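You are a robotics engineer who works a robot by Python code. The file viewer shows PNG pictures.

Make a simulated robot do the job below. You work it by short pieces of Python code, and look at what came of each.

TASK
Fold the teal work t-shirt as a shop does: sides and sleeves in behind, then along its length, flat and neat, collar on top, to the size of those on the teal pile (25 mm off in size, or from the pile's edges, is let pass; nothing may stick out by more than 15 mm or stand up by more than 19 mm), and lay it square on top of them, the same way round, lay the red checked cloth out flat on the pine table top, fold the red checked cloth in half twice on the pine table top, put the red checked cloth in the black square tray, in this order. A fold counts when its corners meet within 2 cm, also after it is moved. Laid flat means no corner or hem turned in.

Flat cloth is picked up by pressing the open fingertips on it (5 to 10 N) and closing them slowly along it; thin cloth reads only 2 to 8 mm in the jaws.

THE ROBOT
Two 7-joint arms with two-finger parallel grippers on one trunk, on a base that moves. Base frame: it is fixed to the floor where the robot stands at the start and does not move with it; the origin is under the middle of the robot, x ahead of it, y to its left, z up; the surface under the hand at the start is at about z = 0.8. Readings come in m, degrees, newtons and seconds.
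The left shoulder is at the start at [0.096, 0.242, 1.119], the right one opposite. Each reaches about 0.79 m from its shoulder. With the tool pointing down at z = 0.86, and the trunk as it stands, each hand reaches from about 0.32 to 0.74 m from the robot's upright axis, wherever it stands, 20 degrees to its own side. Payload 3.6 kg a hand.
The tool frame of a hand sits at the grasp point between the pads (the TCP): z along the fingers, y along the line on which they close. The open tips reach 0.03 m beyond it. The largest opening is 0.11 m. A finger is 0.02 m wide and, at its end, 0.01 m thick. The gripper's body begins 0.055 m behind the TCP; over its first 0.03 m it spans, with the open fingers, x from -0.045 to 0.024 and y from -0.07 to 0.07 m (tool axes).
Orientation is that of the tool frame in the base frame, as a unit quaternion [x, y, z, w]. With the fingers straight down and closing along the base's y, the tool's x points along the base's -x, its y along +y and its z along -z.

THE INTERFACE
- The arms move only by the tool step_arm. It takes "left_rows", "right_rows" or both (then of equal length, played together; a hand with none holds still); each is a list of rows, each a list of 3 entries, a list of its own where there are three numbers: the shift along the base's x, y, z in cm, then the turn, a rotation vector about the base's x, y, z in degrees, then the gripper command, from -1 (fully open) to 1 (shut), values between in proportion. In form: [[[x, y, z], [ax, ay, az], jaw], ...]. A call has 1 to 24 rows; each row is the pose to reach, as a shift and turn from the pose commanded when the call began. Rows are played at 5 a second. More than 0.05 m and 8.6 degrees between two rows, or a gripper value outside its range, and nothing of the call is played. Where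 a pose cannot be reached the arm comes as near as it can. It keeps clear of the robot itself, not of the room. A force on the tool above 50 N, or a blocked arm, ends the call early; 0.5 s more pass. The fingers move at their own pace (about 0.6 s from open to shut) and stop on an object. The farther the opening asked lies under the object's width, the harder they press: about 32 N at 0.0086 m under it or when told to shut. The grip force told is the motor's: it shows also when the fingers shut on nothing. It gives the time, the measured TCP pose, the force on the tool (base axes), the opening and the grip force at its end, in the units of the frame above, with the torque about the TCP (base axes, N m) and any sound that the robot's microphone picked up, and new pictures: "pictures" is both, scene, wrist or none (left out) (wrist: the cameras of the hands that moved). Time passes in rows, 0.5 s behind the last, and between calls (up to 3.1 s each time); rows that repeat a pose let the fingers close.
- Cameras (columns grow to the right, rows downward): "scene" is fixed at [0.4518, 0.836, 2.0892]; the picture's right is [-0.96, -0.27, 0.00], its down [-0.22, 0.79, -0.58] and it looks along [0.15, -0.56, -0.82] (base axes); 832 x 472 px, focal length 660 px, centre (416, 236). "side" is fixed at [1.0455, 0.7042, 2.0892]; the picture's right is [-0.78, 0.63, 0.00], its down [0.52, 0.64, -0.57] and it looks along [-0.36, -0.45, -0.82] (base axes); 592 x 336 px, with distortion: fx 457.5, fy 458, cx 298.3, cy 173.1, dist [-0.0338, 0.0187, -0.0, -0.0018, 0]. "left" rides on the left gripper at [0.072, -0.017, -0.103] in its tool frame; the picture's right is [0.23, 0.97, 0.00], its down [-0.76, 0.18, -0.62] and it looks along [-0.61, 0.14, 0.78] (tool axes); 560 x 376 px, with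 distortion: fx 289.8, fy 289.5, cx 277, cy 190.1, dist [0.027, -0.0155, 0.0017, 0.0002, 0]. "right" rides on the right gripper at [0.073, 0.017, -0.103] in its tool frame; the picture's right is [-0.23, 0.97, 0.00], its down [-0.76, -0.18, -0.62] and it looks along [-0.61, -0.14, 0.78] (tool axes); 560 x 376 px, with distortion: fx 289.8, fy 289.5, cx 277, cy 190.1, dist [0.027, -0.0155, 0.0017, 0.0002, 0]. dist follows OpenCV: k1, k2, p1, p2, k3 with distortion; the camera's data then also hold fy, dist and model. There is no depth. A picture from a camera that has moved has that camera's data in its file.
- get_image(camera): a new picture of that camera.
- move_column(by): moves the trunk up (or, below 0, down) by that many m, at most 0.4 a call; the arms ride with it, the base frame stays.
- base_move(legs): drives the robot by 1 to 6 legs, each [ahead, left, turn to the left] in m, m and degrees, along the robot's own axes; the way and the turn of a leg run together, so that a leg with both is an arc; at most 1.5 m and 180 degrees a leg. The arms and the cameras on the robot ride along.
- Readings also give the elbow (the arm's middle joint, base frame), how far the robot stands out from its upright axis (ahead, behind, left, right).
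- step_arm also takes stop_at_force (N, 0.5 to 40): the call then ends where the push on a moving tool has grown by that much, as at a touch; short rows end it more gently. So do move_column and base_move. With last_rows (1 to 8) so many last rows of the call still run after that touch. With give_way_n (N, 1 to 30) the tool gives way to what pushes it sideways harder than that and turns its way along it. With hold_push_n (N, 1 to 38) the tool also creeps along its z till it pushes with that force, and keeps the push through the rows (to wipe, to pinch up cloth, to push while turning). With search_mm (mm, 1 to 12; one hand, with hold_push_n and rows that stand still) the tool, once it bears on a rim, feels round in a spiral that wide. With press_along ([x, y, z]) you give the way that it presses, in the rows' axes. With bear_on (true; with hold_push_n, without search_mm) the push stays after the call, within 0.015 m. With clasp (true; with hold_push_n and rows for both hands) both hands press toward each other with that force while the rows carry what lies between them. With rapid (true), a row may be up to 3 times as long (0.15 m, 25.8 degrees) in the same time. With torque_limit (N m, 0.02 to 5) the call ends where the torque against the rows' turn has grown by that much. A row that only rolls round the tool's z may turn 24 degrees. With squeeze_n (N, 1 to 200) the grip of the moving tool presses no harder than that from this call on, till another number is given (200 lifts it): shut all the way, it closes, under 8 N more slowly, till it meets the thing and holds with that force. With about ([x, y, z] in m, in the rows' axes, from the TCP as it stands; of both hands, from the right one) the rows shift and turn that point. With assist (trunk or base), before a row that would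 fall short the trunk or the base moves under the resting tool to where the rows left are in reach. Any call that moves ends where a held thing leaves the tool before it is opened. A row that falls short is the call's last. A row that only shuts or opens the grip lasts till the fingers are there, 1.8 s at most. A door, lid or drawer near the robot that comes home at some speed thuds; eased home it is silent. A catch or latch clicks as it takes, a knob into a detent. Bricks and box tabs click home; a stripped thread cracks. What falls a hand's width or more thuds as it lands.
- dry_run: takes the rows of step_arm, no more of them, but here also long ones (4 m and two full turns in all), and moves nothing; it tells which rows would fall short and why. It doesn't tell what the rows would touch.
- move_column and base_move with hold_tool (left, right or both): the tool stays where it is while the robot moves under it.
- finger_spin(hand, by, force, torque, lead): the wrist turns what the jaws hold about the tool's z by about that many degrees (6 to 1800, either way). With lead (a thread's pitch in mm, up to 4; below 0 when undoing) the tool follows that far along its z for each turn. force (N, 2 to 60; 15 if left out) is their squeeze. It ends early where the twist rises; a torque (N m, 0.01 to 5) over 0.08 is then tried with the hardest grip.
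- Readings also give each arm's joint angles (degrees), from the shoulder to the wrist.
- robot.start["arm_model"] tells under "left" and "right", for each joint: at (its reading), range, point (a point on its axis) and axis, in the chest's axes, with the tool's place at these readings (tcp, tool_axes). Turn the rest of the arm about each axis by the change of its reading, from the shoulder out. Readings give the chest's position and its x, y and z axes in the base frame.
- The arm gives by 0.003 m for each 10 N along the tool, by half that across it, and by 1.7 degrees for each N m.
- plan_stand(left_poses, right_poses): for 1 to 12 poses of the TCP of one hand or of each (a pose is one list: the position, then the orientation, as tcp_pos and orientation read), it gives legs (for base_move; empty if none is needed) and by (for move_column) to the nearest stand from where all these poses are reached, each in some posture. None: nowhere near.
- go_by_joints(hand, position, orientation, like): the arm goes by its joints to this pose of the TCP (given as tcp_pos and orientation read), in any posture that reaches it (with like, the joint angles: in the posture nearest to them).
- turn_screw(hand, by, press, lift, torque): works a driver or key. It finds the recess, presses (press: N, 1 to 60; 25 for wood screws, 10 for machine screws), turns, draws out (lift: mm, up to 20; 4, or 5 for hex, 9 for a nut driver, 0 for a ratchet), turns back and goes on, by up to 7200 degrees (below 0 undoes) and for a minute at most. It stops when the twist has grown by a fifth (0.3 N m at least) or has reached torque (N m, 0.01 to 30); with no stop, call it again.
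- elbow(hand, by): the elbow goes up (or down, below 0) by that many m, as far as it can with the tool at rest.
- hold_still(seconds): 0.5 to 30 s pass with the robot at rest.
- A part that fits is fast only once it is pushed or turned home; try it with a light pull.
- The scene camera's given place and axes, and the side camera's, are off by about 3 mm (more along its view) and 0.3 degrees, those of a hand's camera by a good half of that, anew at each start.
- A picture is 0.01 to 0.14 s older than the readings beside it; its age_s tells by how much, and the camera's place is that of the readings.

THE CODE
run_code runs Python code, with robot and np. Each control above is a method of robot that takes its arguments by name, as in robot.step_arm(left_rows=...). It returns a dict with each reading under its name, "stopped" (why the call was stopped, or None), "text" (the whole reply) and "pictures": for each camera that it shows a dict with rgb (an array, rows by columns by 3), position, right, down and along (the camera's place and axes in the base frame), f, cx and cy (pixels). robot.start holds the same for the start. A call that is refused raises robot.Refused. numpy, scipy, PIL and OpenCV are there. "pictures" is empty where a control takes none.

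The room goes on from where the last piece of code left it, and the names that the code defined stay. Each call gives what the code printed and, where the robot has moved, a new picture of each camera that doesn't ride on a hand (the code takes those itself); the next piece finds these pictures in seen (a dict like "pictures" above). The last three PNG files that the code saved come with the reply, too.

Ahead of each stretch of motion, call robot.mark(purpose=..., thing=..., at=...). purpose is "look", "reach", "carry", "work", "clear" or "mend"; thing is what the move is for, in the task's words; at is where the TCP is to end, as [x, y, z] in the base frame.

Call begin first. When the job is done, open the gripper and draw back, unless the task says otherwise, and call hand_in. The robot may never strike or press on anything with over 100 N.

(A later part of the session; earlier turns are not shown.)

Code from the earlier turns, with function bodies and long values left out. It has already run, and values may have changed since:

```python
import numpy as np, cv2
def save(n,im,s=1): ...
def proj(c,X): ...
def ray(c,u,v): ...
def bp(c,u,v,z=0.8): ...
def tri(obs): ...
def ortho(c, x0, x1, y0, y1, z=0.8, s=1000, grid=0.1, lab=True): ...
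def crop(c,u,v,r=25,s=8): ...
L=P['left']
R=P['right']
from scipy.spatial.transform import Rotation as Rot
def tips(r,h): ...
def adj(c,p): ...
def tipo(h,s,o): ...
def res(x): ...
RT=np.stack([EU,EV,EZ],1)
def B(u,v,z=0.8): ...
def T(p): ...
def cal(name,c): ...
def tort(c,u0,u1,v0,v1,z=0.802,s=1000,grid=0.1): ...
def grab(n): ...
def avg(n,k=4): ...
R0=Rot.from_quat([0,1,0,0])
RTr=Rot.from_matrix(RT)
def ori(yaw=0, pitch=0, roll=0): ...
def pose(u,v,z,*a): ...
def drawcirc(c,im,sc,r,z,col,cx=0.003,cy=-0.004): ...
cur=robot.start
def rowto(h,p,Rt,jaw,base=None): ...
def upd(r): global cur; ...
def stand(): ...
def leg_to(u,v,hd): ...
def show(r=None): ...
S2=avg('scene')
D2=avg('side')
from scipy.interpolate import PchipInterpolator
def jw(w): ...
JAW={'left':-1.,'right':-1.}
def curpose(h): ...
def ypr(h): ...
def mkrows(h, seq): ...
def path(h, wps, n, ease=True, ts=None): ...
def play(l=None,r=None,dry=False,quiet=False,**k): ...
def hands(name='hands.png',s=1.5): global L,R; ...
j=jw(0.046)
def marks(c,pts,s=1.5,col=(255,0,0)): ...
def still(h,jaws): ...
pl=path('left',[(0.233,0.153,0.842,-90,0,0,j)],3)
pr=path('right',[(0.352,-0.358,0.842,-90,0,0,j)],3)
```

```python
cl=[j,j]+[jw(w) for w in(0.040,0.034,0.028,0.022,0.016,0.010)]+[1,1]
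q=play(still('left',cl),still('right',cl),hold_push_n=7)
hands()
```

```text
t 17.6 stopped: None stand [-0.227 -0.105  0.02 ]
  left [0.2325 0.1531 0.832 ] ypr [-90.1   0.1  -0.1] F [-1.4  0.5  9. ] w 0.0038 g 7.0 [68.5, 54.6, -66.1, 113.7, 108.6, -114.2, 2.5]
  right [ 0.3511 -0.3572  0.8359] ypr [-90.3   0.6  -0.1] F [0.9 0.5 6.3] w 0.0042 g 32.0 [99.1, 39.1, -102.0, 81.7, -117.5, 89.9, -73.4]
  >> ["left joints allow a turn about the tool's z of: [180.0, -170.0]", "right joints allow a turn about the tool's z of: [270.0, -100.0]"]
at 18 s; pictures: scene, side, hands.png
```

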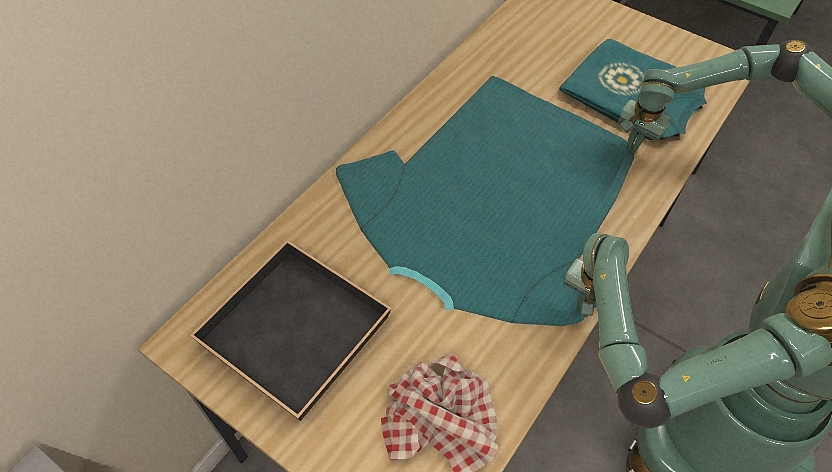

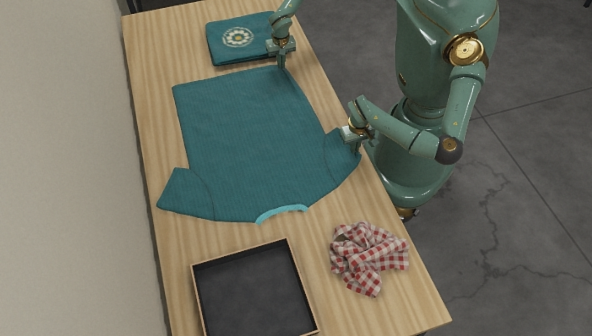

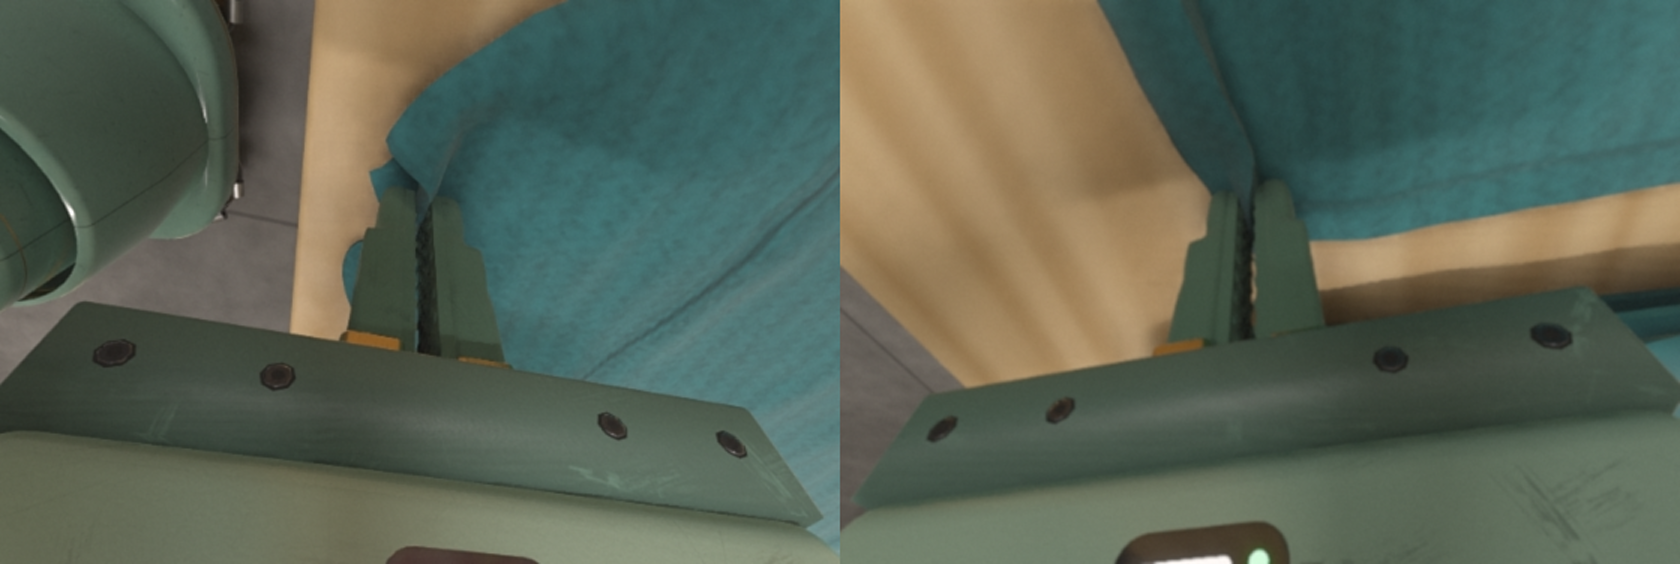

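```python
robot.mark(purpose='work',thing='teal work t-shirt, draw it into reach and fold the near side in',at=B(0.41,0.153,0.85).tolist())
pl=path('left',[(0.225,0.153,0.85,-90,0,0,1),(0.088,0.153,0.912,-90,-20,0,1)],14,ts=[0.15,1])
pr=path('right',[(0.343,-0.357,0.85,-90,0,0,1),(0.182,-0.357,0.876,-90,0,0,1)],14,ts=[0.15,1])
q=play(pl,pr,dry=True)
if 'every row' in q['text']:
    play(pl,pr)
def top(u0=0.15,u1=1.0,v0=-0.75,v1=0.75,s=1100,z=0.803,grid=0.1,k=2):
    global S2,D2
    S2=avg('scene',k);D2=avg('side',k)
    save('o1.png',tort(S2,u0,u1,v0,v1,z=z,s=s,grid=grid));save('o2.png',tort(D2,u0,u1,v0,v1,z=z,s=s,grid=grid))
hands();top(0.0,0.9)
```

```text
every row is in reach
t 20.9 stopped: None stand [-0.227 -0.105  0.02 ]
  left [0.0883 0.1527 0.9093] ypr [-90.  -20.3   0.2] F [ 0.4 -0.   0. ] w 0.0036 g 7.5 [84.6, 65.9, -76.6, 134.4, 145.7, -125.2, 23.9]
  right [ 0.1818 -0.3577  0.8726] ypr [-89.8  -0.5   0.2] F [0.1 0.5 0. ] w 0.0041 g 32.3 [103.7, 60.4, -102.9, 126.7, -125.0, 96.1, -52.9]
  >> ["left joints allow a turn about the tool's z of: [220.0, -160.0]", "right joints allow a turn about the tool's z of: [250.0, -130.0]"]
at 21 s; pictures: scene, side, hands.png, o1.png, o2.png
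```

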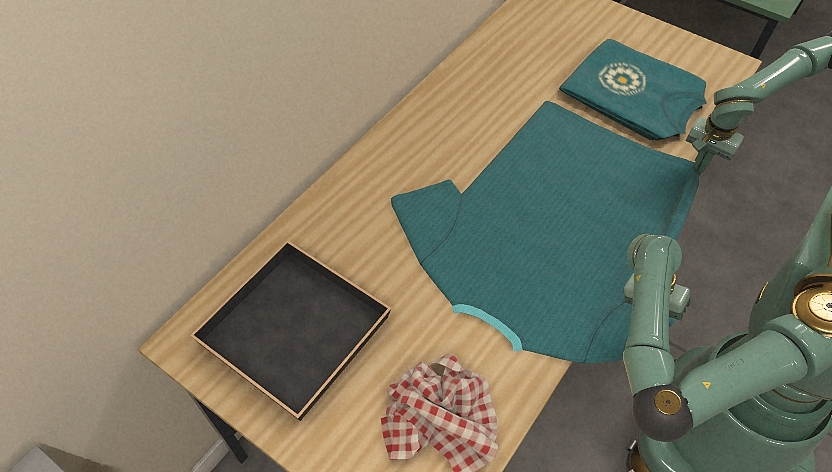

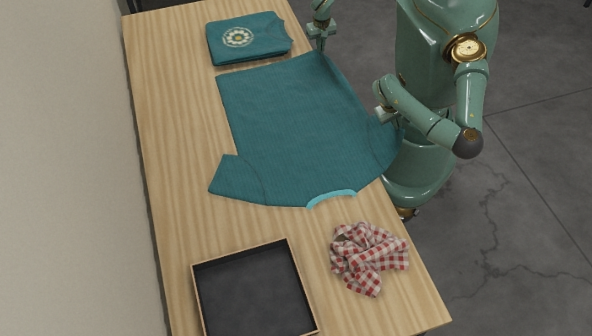

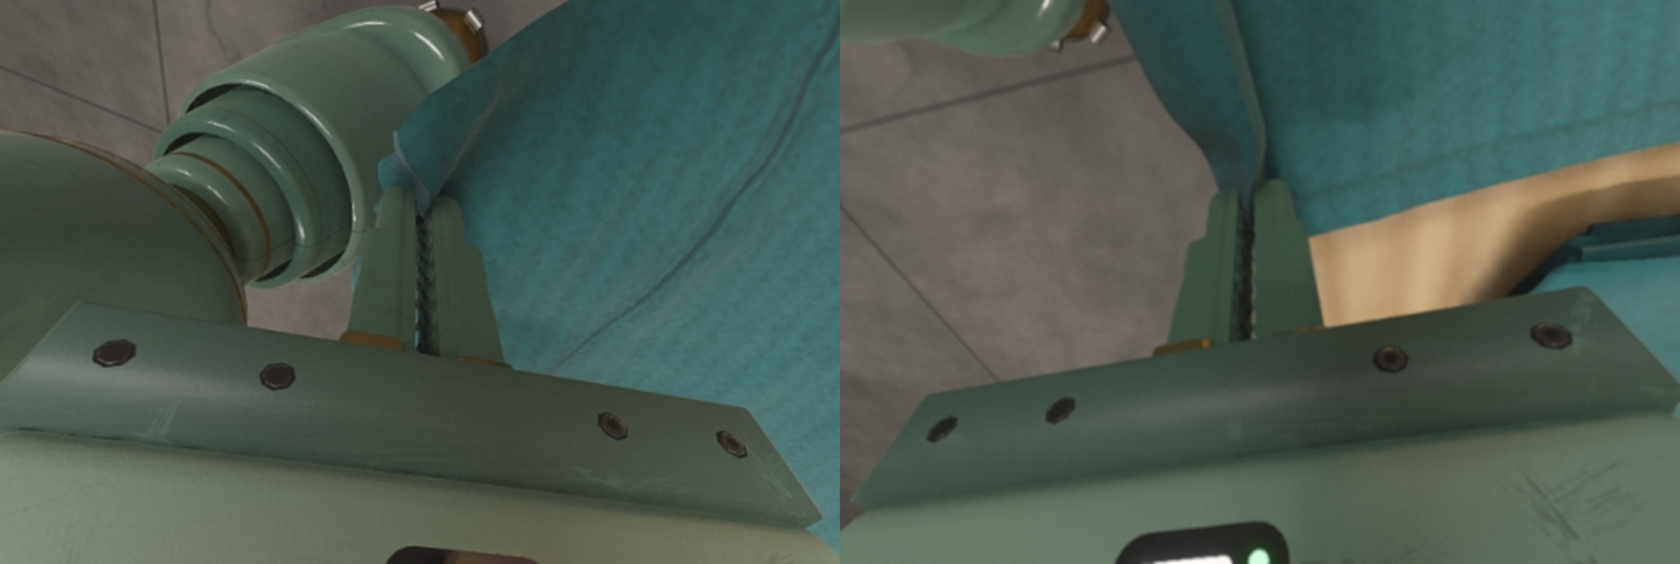

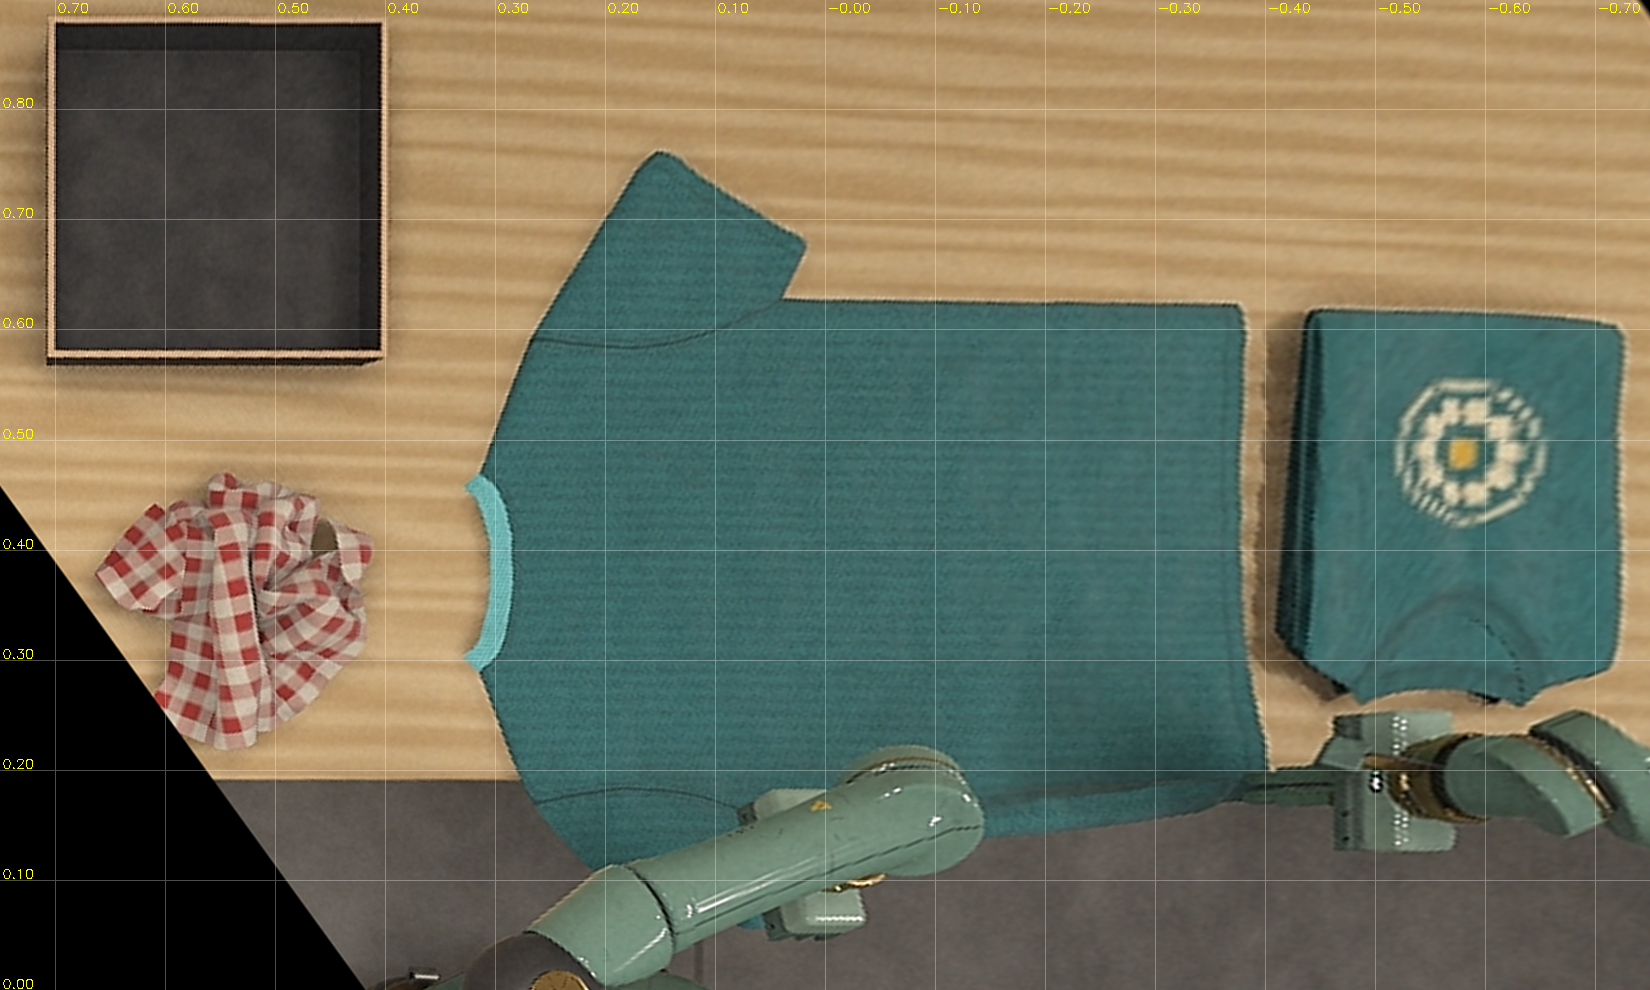

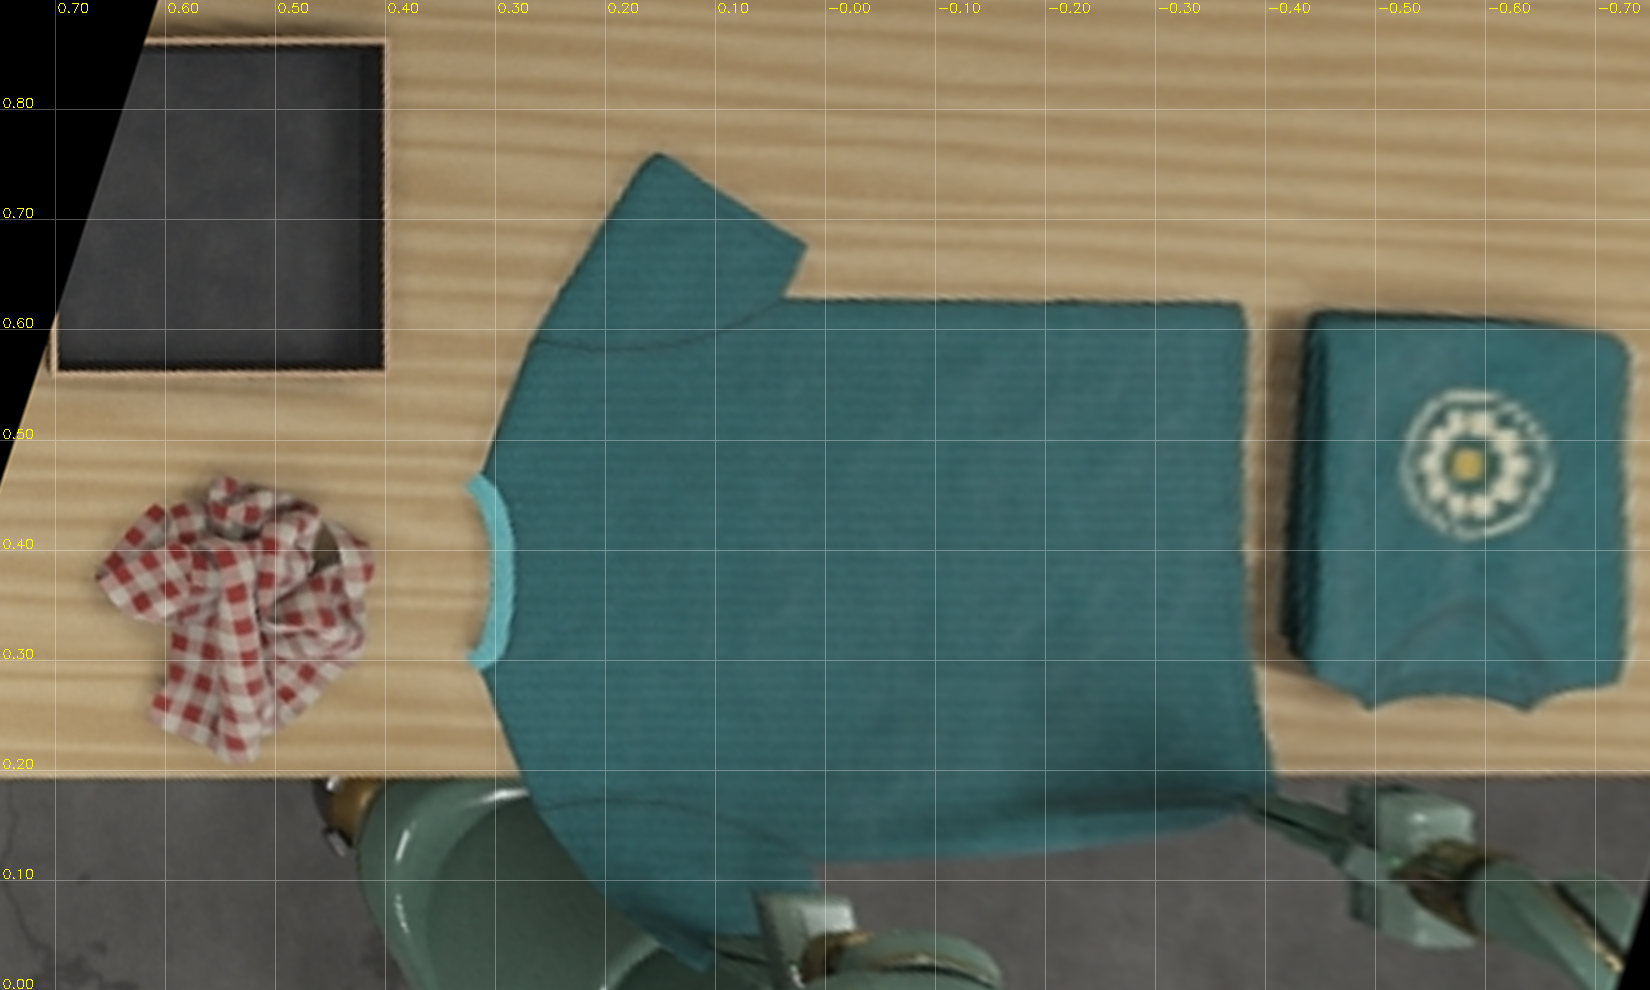

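```python
ZL,ZR=0.832,0.836   # TCP heights at table touch
def arc(c,r,hgt,v,z0,angs,pit=None,yaw=-90,sg=1):
    out=[]
    for i,a in enumerate(angs):
        p=0 if pit is None else pit[i]
        tu=c-sg*r*np.cos(np.radians(a));tz=hgt*np.sin(np.radians(a))
        out.append((tu-0.03*np.sin(np.radians(p)),v,z0-0.03+tz+0.03*np.cos(np.radians(p)),yaw,p,0,1))
    return out
A=[55,80,105,130,155]
ts=np.linspace(0.2,1,5)
pl=path('left',arc(0.237,0.17,0.16,0.150,ZL,A,[-15,-8,-5,-5,-5]),17,ts=ts)
pr=path('right',arc(0.235,0.056,0.05,-0.360,ZR+0.008,[55,80,105,125,145],[-3,-8,-13,-18,-22]),17,ts=ts)
q=play(pl,pr,dry=True)
if 'every row' in q['text']:
    play(pl,pr)
hands();top(0.1,0.8,-0.55,0.45,s=1600,grid=0.05)
```

```text
every row is in reach
t 25.1 stopped: None stand [-0.227 -0.105  0.02 ]
  left [0.3938 0.1495 0.8993] ypr [-90.4  -5.    0.1] F [-0.3 -0.1 -0.1] w 0.0036 g 7.2 [83.9, 28.1, -58.6, 62.5, 117.2, -134.4, -12.2]
  right [ 0.2929 -0.3597  0.8705] ypr [-90.1 -21.8  -0.1] F [-0.1  1.  -0.7] w 0.0041 g 31.4 [104.4, 37.0, -107.4, 78.1, -107.7, 112.0, -88.2]
  >> ["left joints allow a turn about the tool's z of: [170.0, -200.0]", "right joints allow a turn about the tool's z of: [280.0, -80.0]"]
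at 26 s; pictures: scene, side, hands.png, o1.png, o2.png
```

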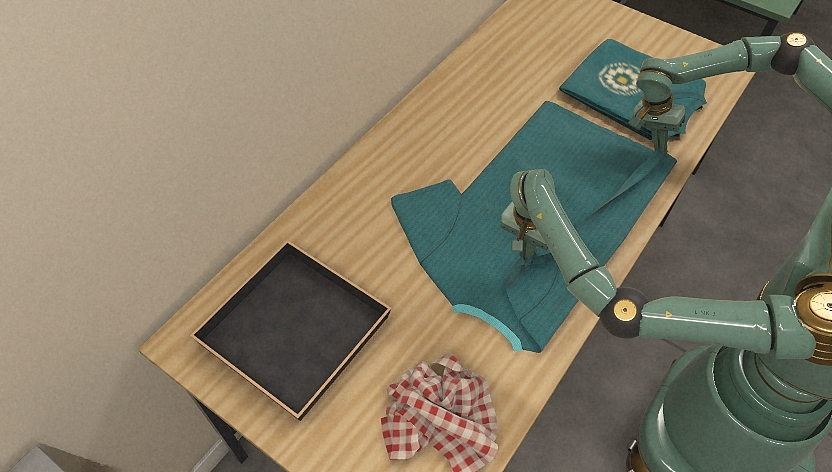

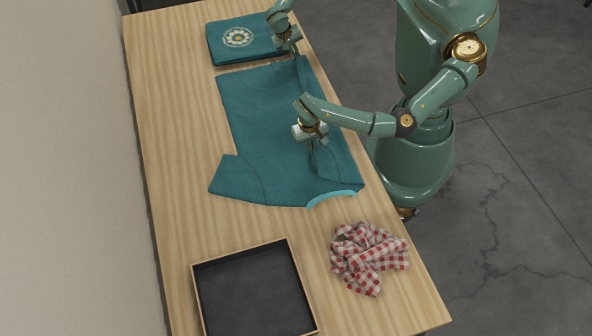

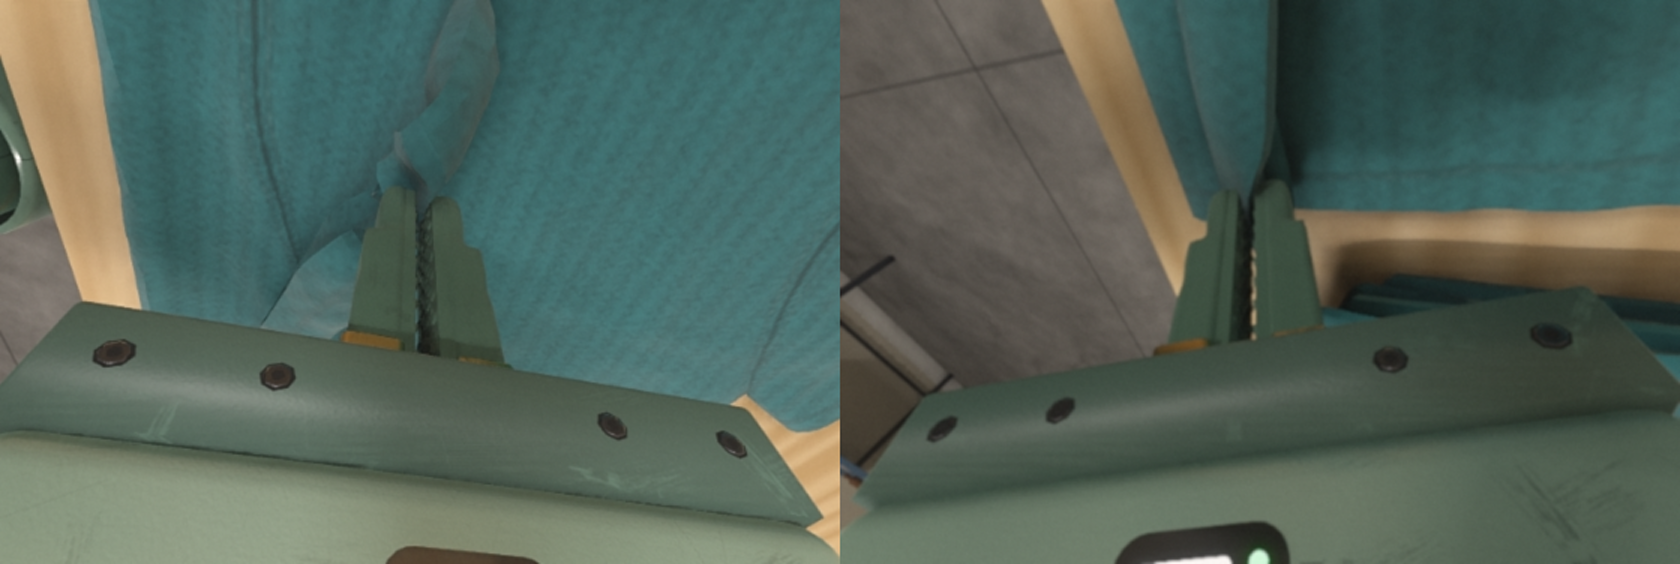

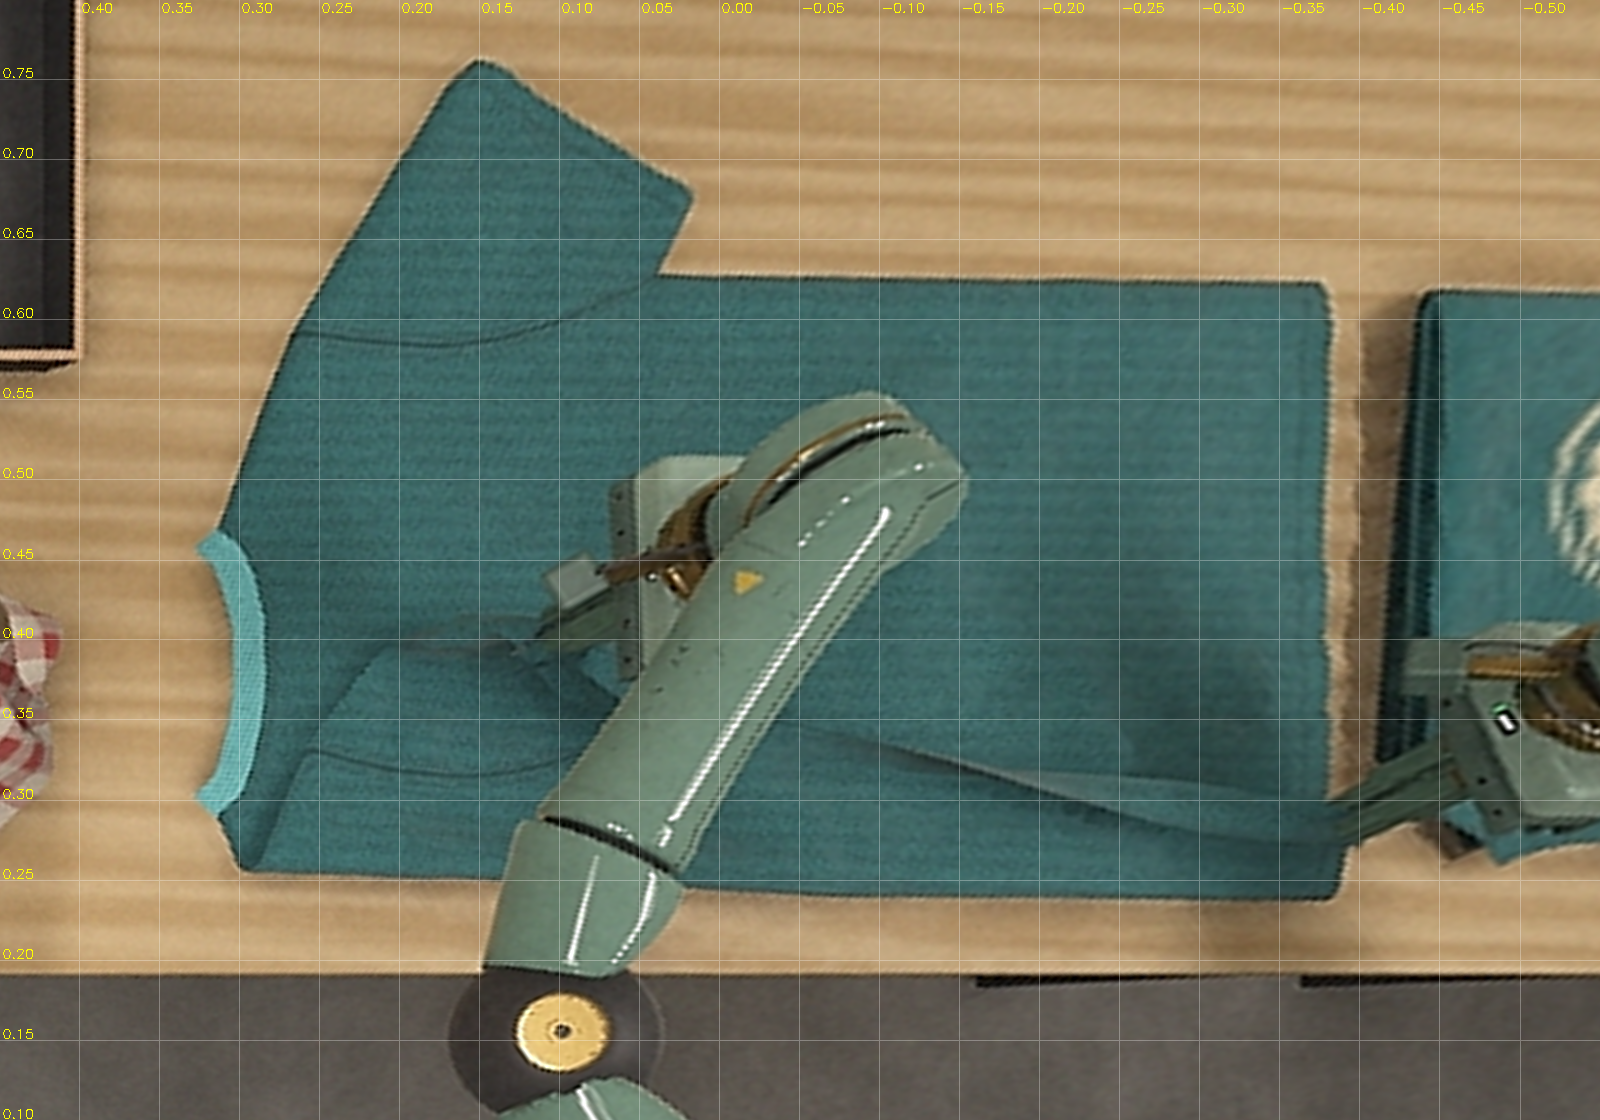

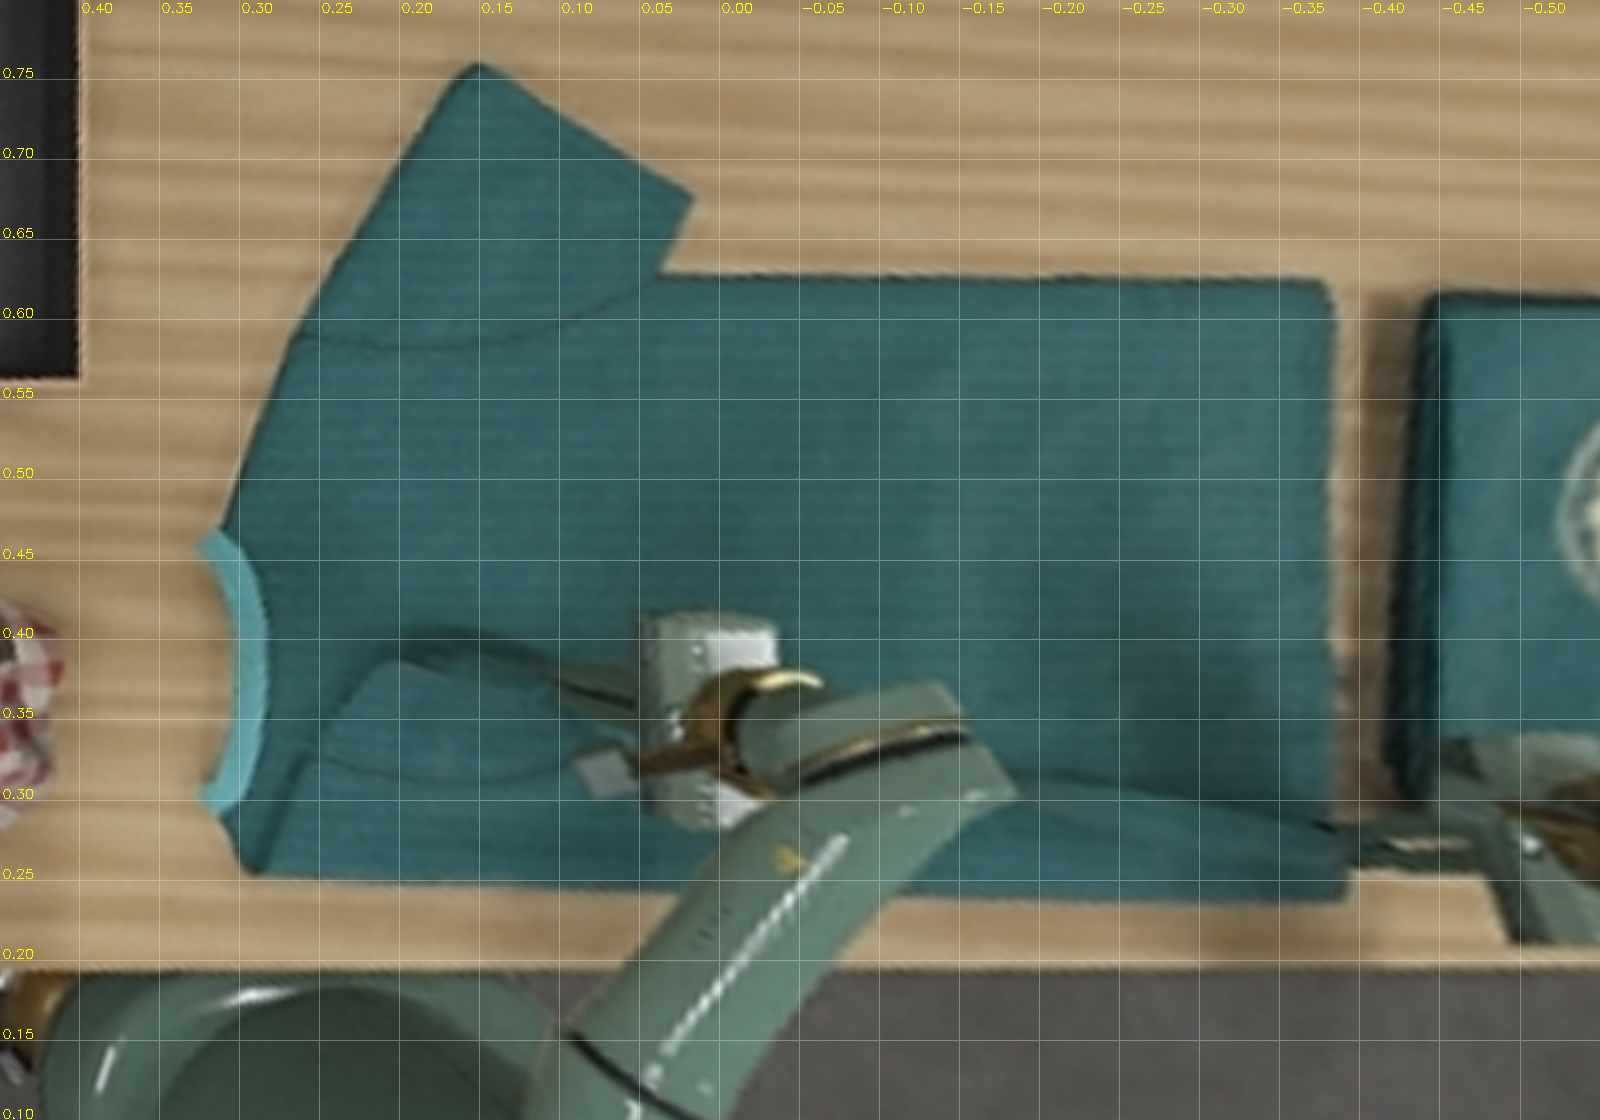

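```python
pl=path('left',[(0.410,0.148,0.865,-90,-3,0,1),(0.428,0.147,0.845,-90,0,0,1)],5)
pr=path('right',[(0.304,-0.360,0.848,-90,-25,0,1)],5)
q=play(pl,pr,dry=True)
if 'every row' in q['text']:
    play(pl,pr,quiet=True)
    robot.mark(purpose='clear',thing='teal work t-shirt, near side',at=B(0.44,0.147,0.87).tolist())
    j=jw(0.046)
    play(path('left',[(0.436,0.147,0.848,-90,3,0,j)],2),path('right',[(0.318,-0.360,0.856,-90,-22,0,j)],2))
hands();top(0.1,0.8,-0.55,0.45,s=1600,grid=0.05)
```

```text
every row is in reach
  >> ["left joints allow a turn about the tool's z of: [140.0, -200.0]", "right joints allow a turn about the tool's z of: [290.0, -80.0]"]
t 28.1 stopped: None stand [-0.227 -0.105  0.02 ]
  left [0.4359 0.1472 0.8469] ypr [-89.9   3.1  -0. ] F [-0.3 -0.2 -0.1] w 0.0456 g 0.0 [79.6, 22.6, -54.8, 52.6, 94.4, -114.7, -30.2]
  right [ 0.3183 -0.36    0.8558] ypr [-89.8 -22.3   0.2] F [-0.1  0.9 -0.6] w 0.0462 g 0.1 [102.5, 31.9, -108.5, 67.3, -106.8, 112.2, -94.5]
  >> ["left joints allow a turn about the tool's z of: [140.0, -200.0]", "right joints allow a turn about the tool's z of: [290.0, -70.0]"]
at 28 s; pictures: scene, side, hands.png, o1.png, o2.png
```

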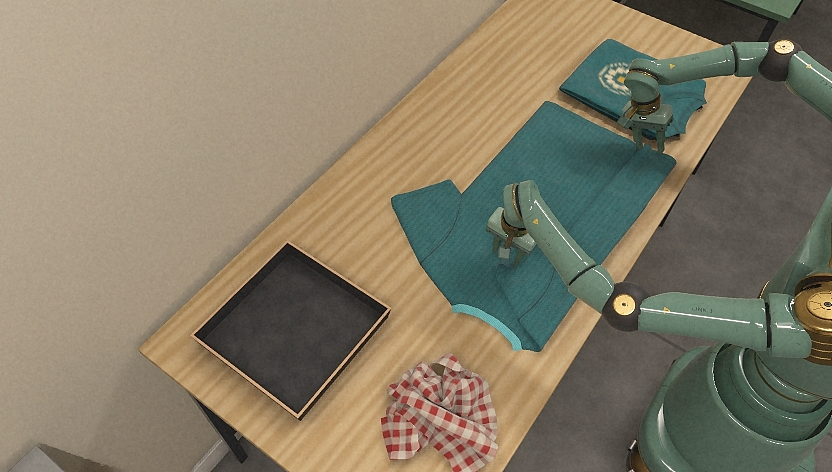

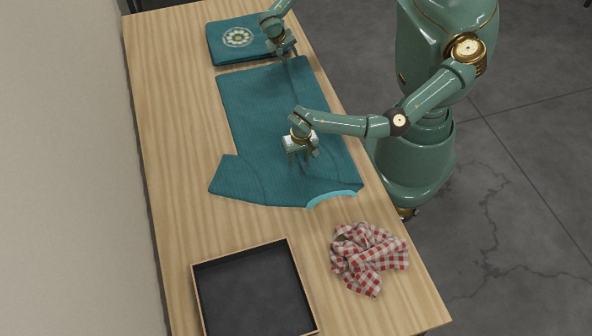

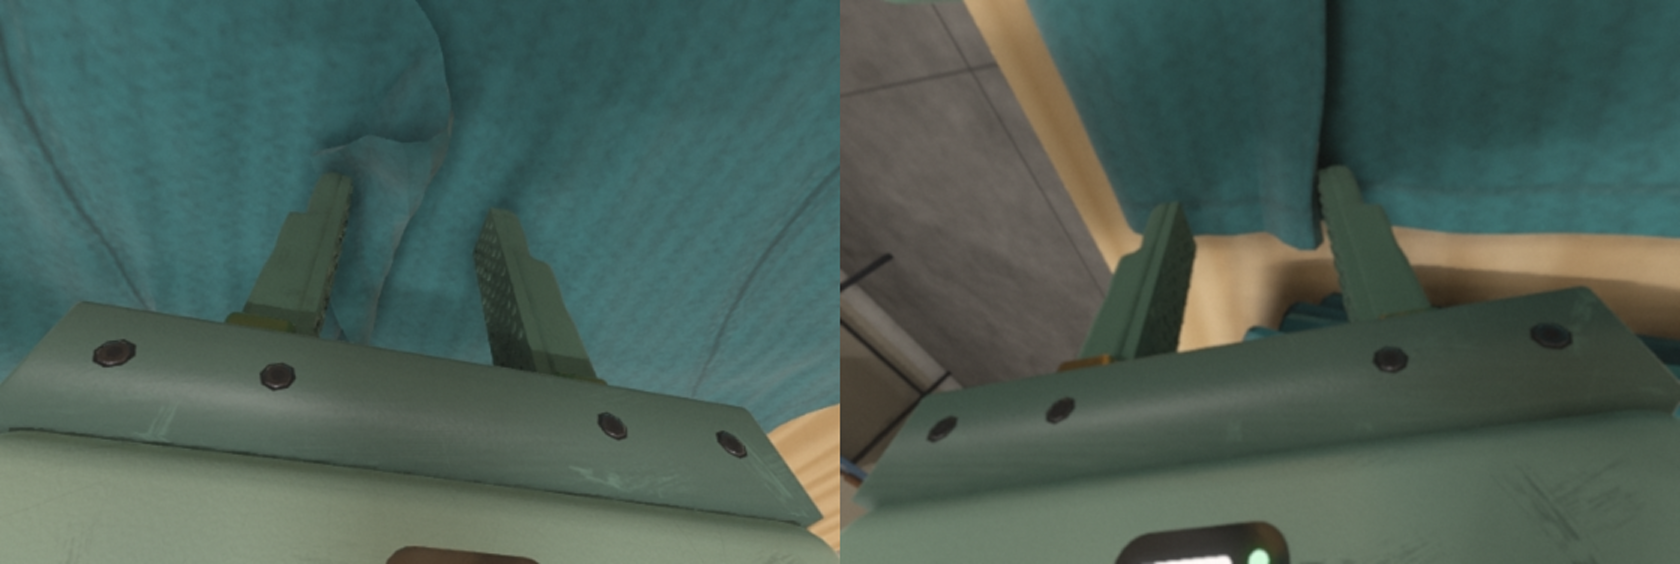

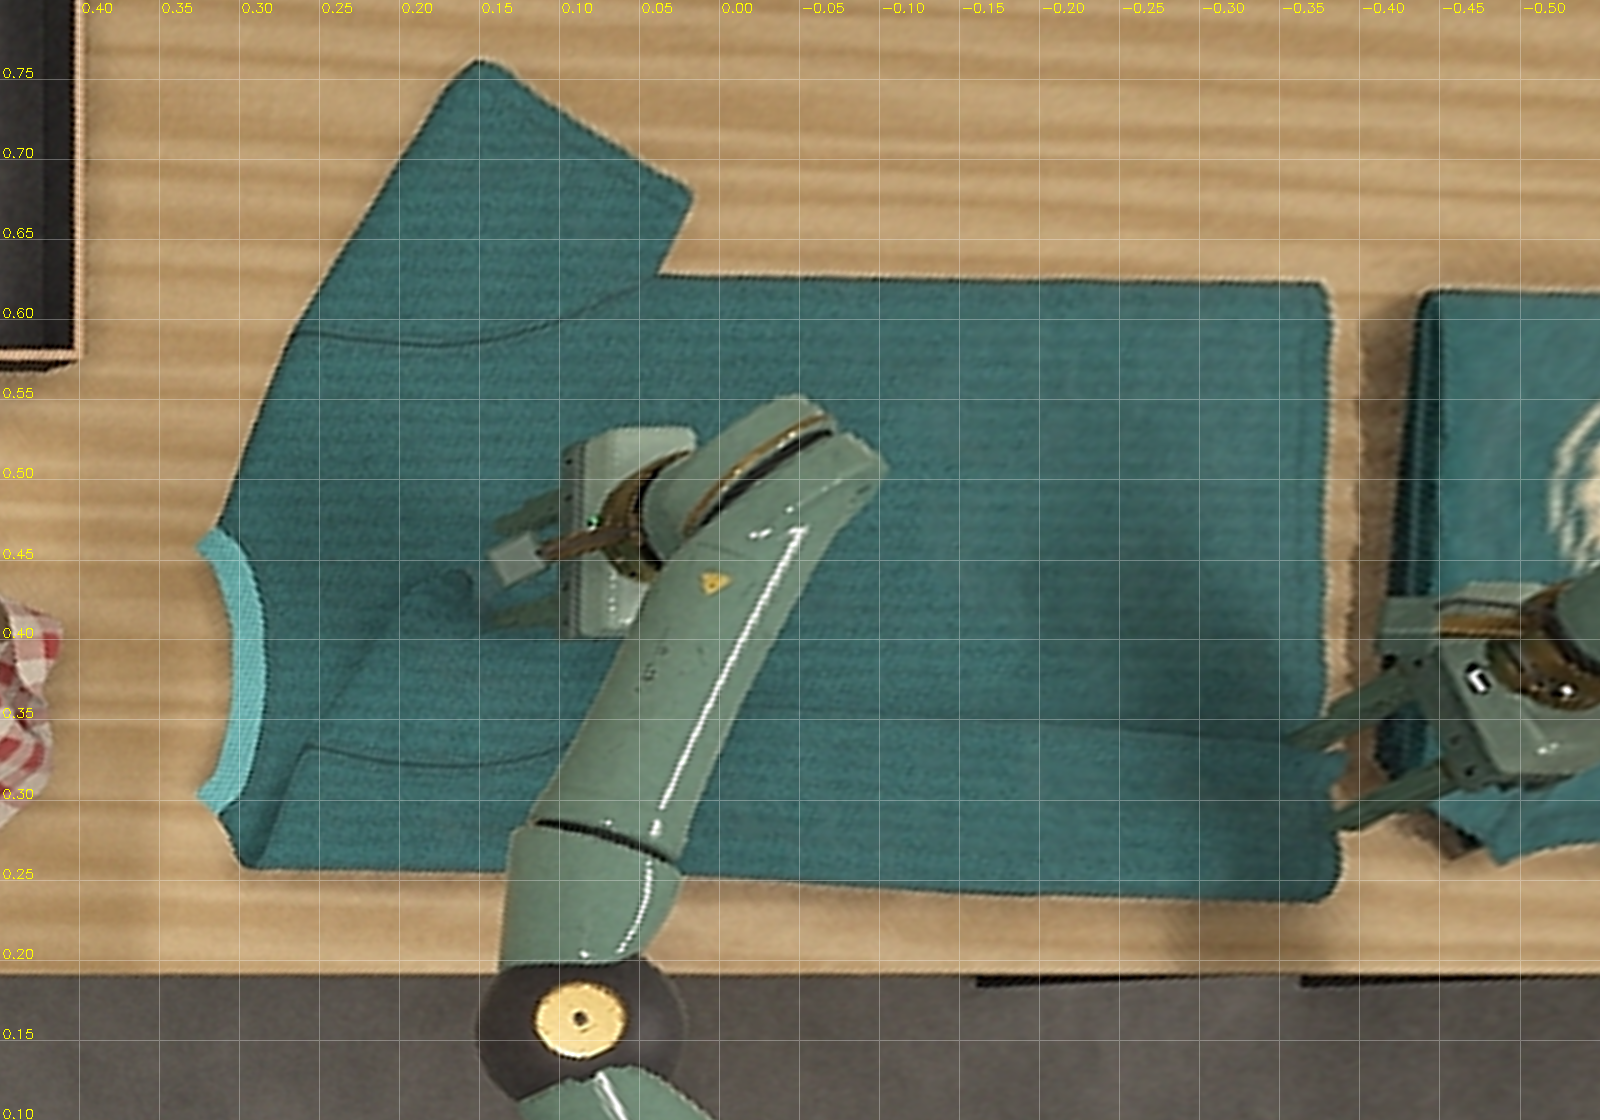

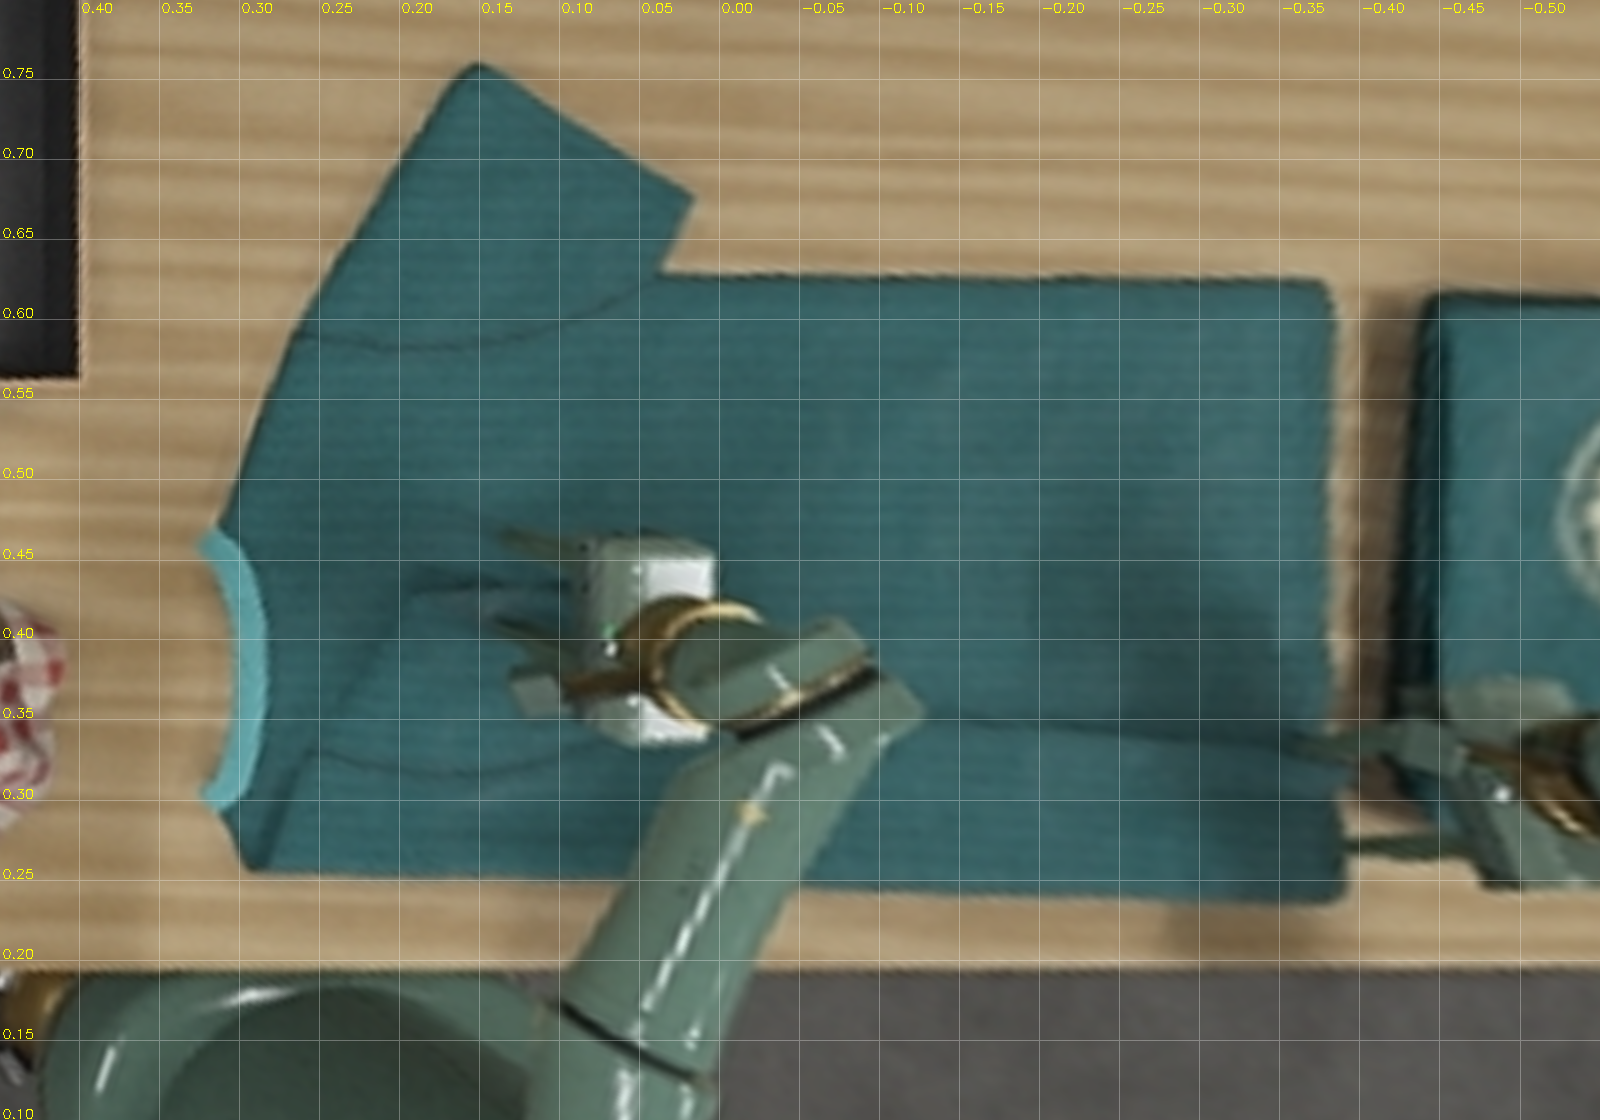

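```python
pl=path('left',[(0.445,0.147,0.885,-90,5,0,j)],4)
pr=path('right',[(0.345,-0.360,0.90,-90,0,0,j)],4)
play(pl,pr)
hands()
```

```text
t 30.2 stopped: None stand [-0.227 -0.105  0.02 ]
  left [0.4447 0.1463 0.8857] ypr [-90.1   5.1  -0.3] F [-0.2 -0.1 -0.5] w 0.0456 g 0.1 [82.9, 22.8, -53.9, 53.6, 96.5, -117.9, -28.4]
  right [ 0.3446 -0.3602  0.8992] ypr [-90.   -0.2   0.1] F [ 0.2 -0.2 -0.6] w 0.0462 g 0.1 [106.4, 41.3, -102.0, 85.5, -115.5, 97.4, -76.5]
  >> ["left joints allow a turn about the tool's z of: [140.0, -200.0]", "right joints allow a turn about the tool's z of: [270.0, -100.0]"]
at 30 s; pictures: scene, side, hands.png
```

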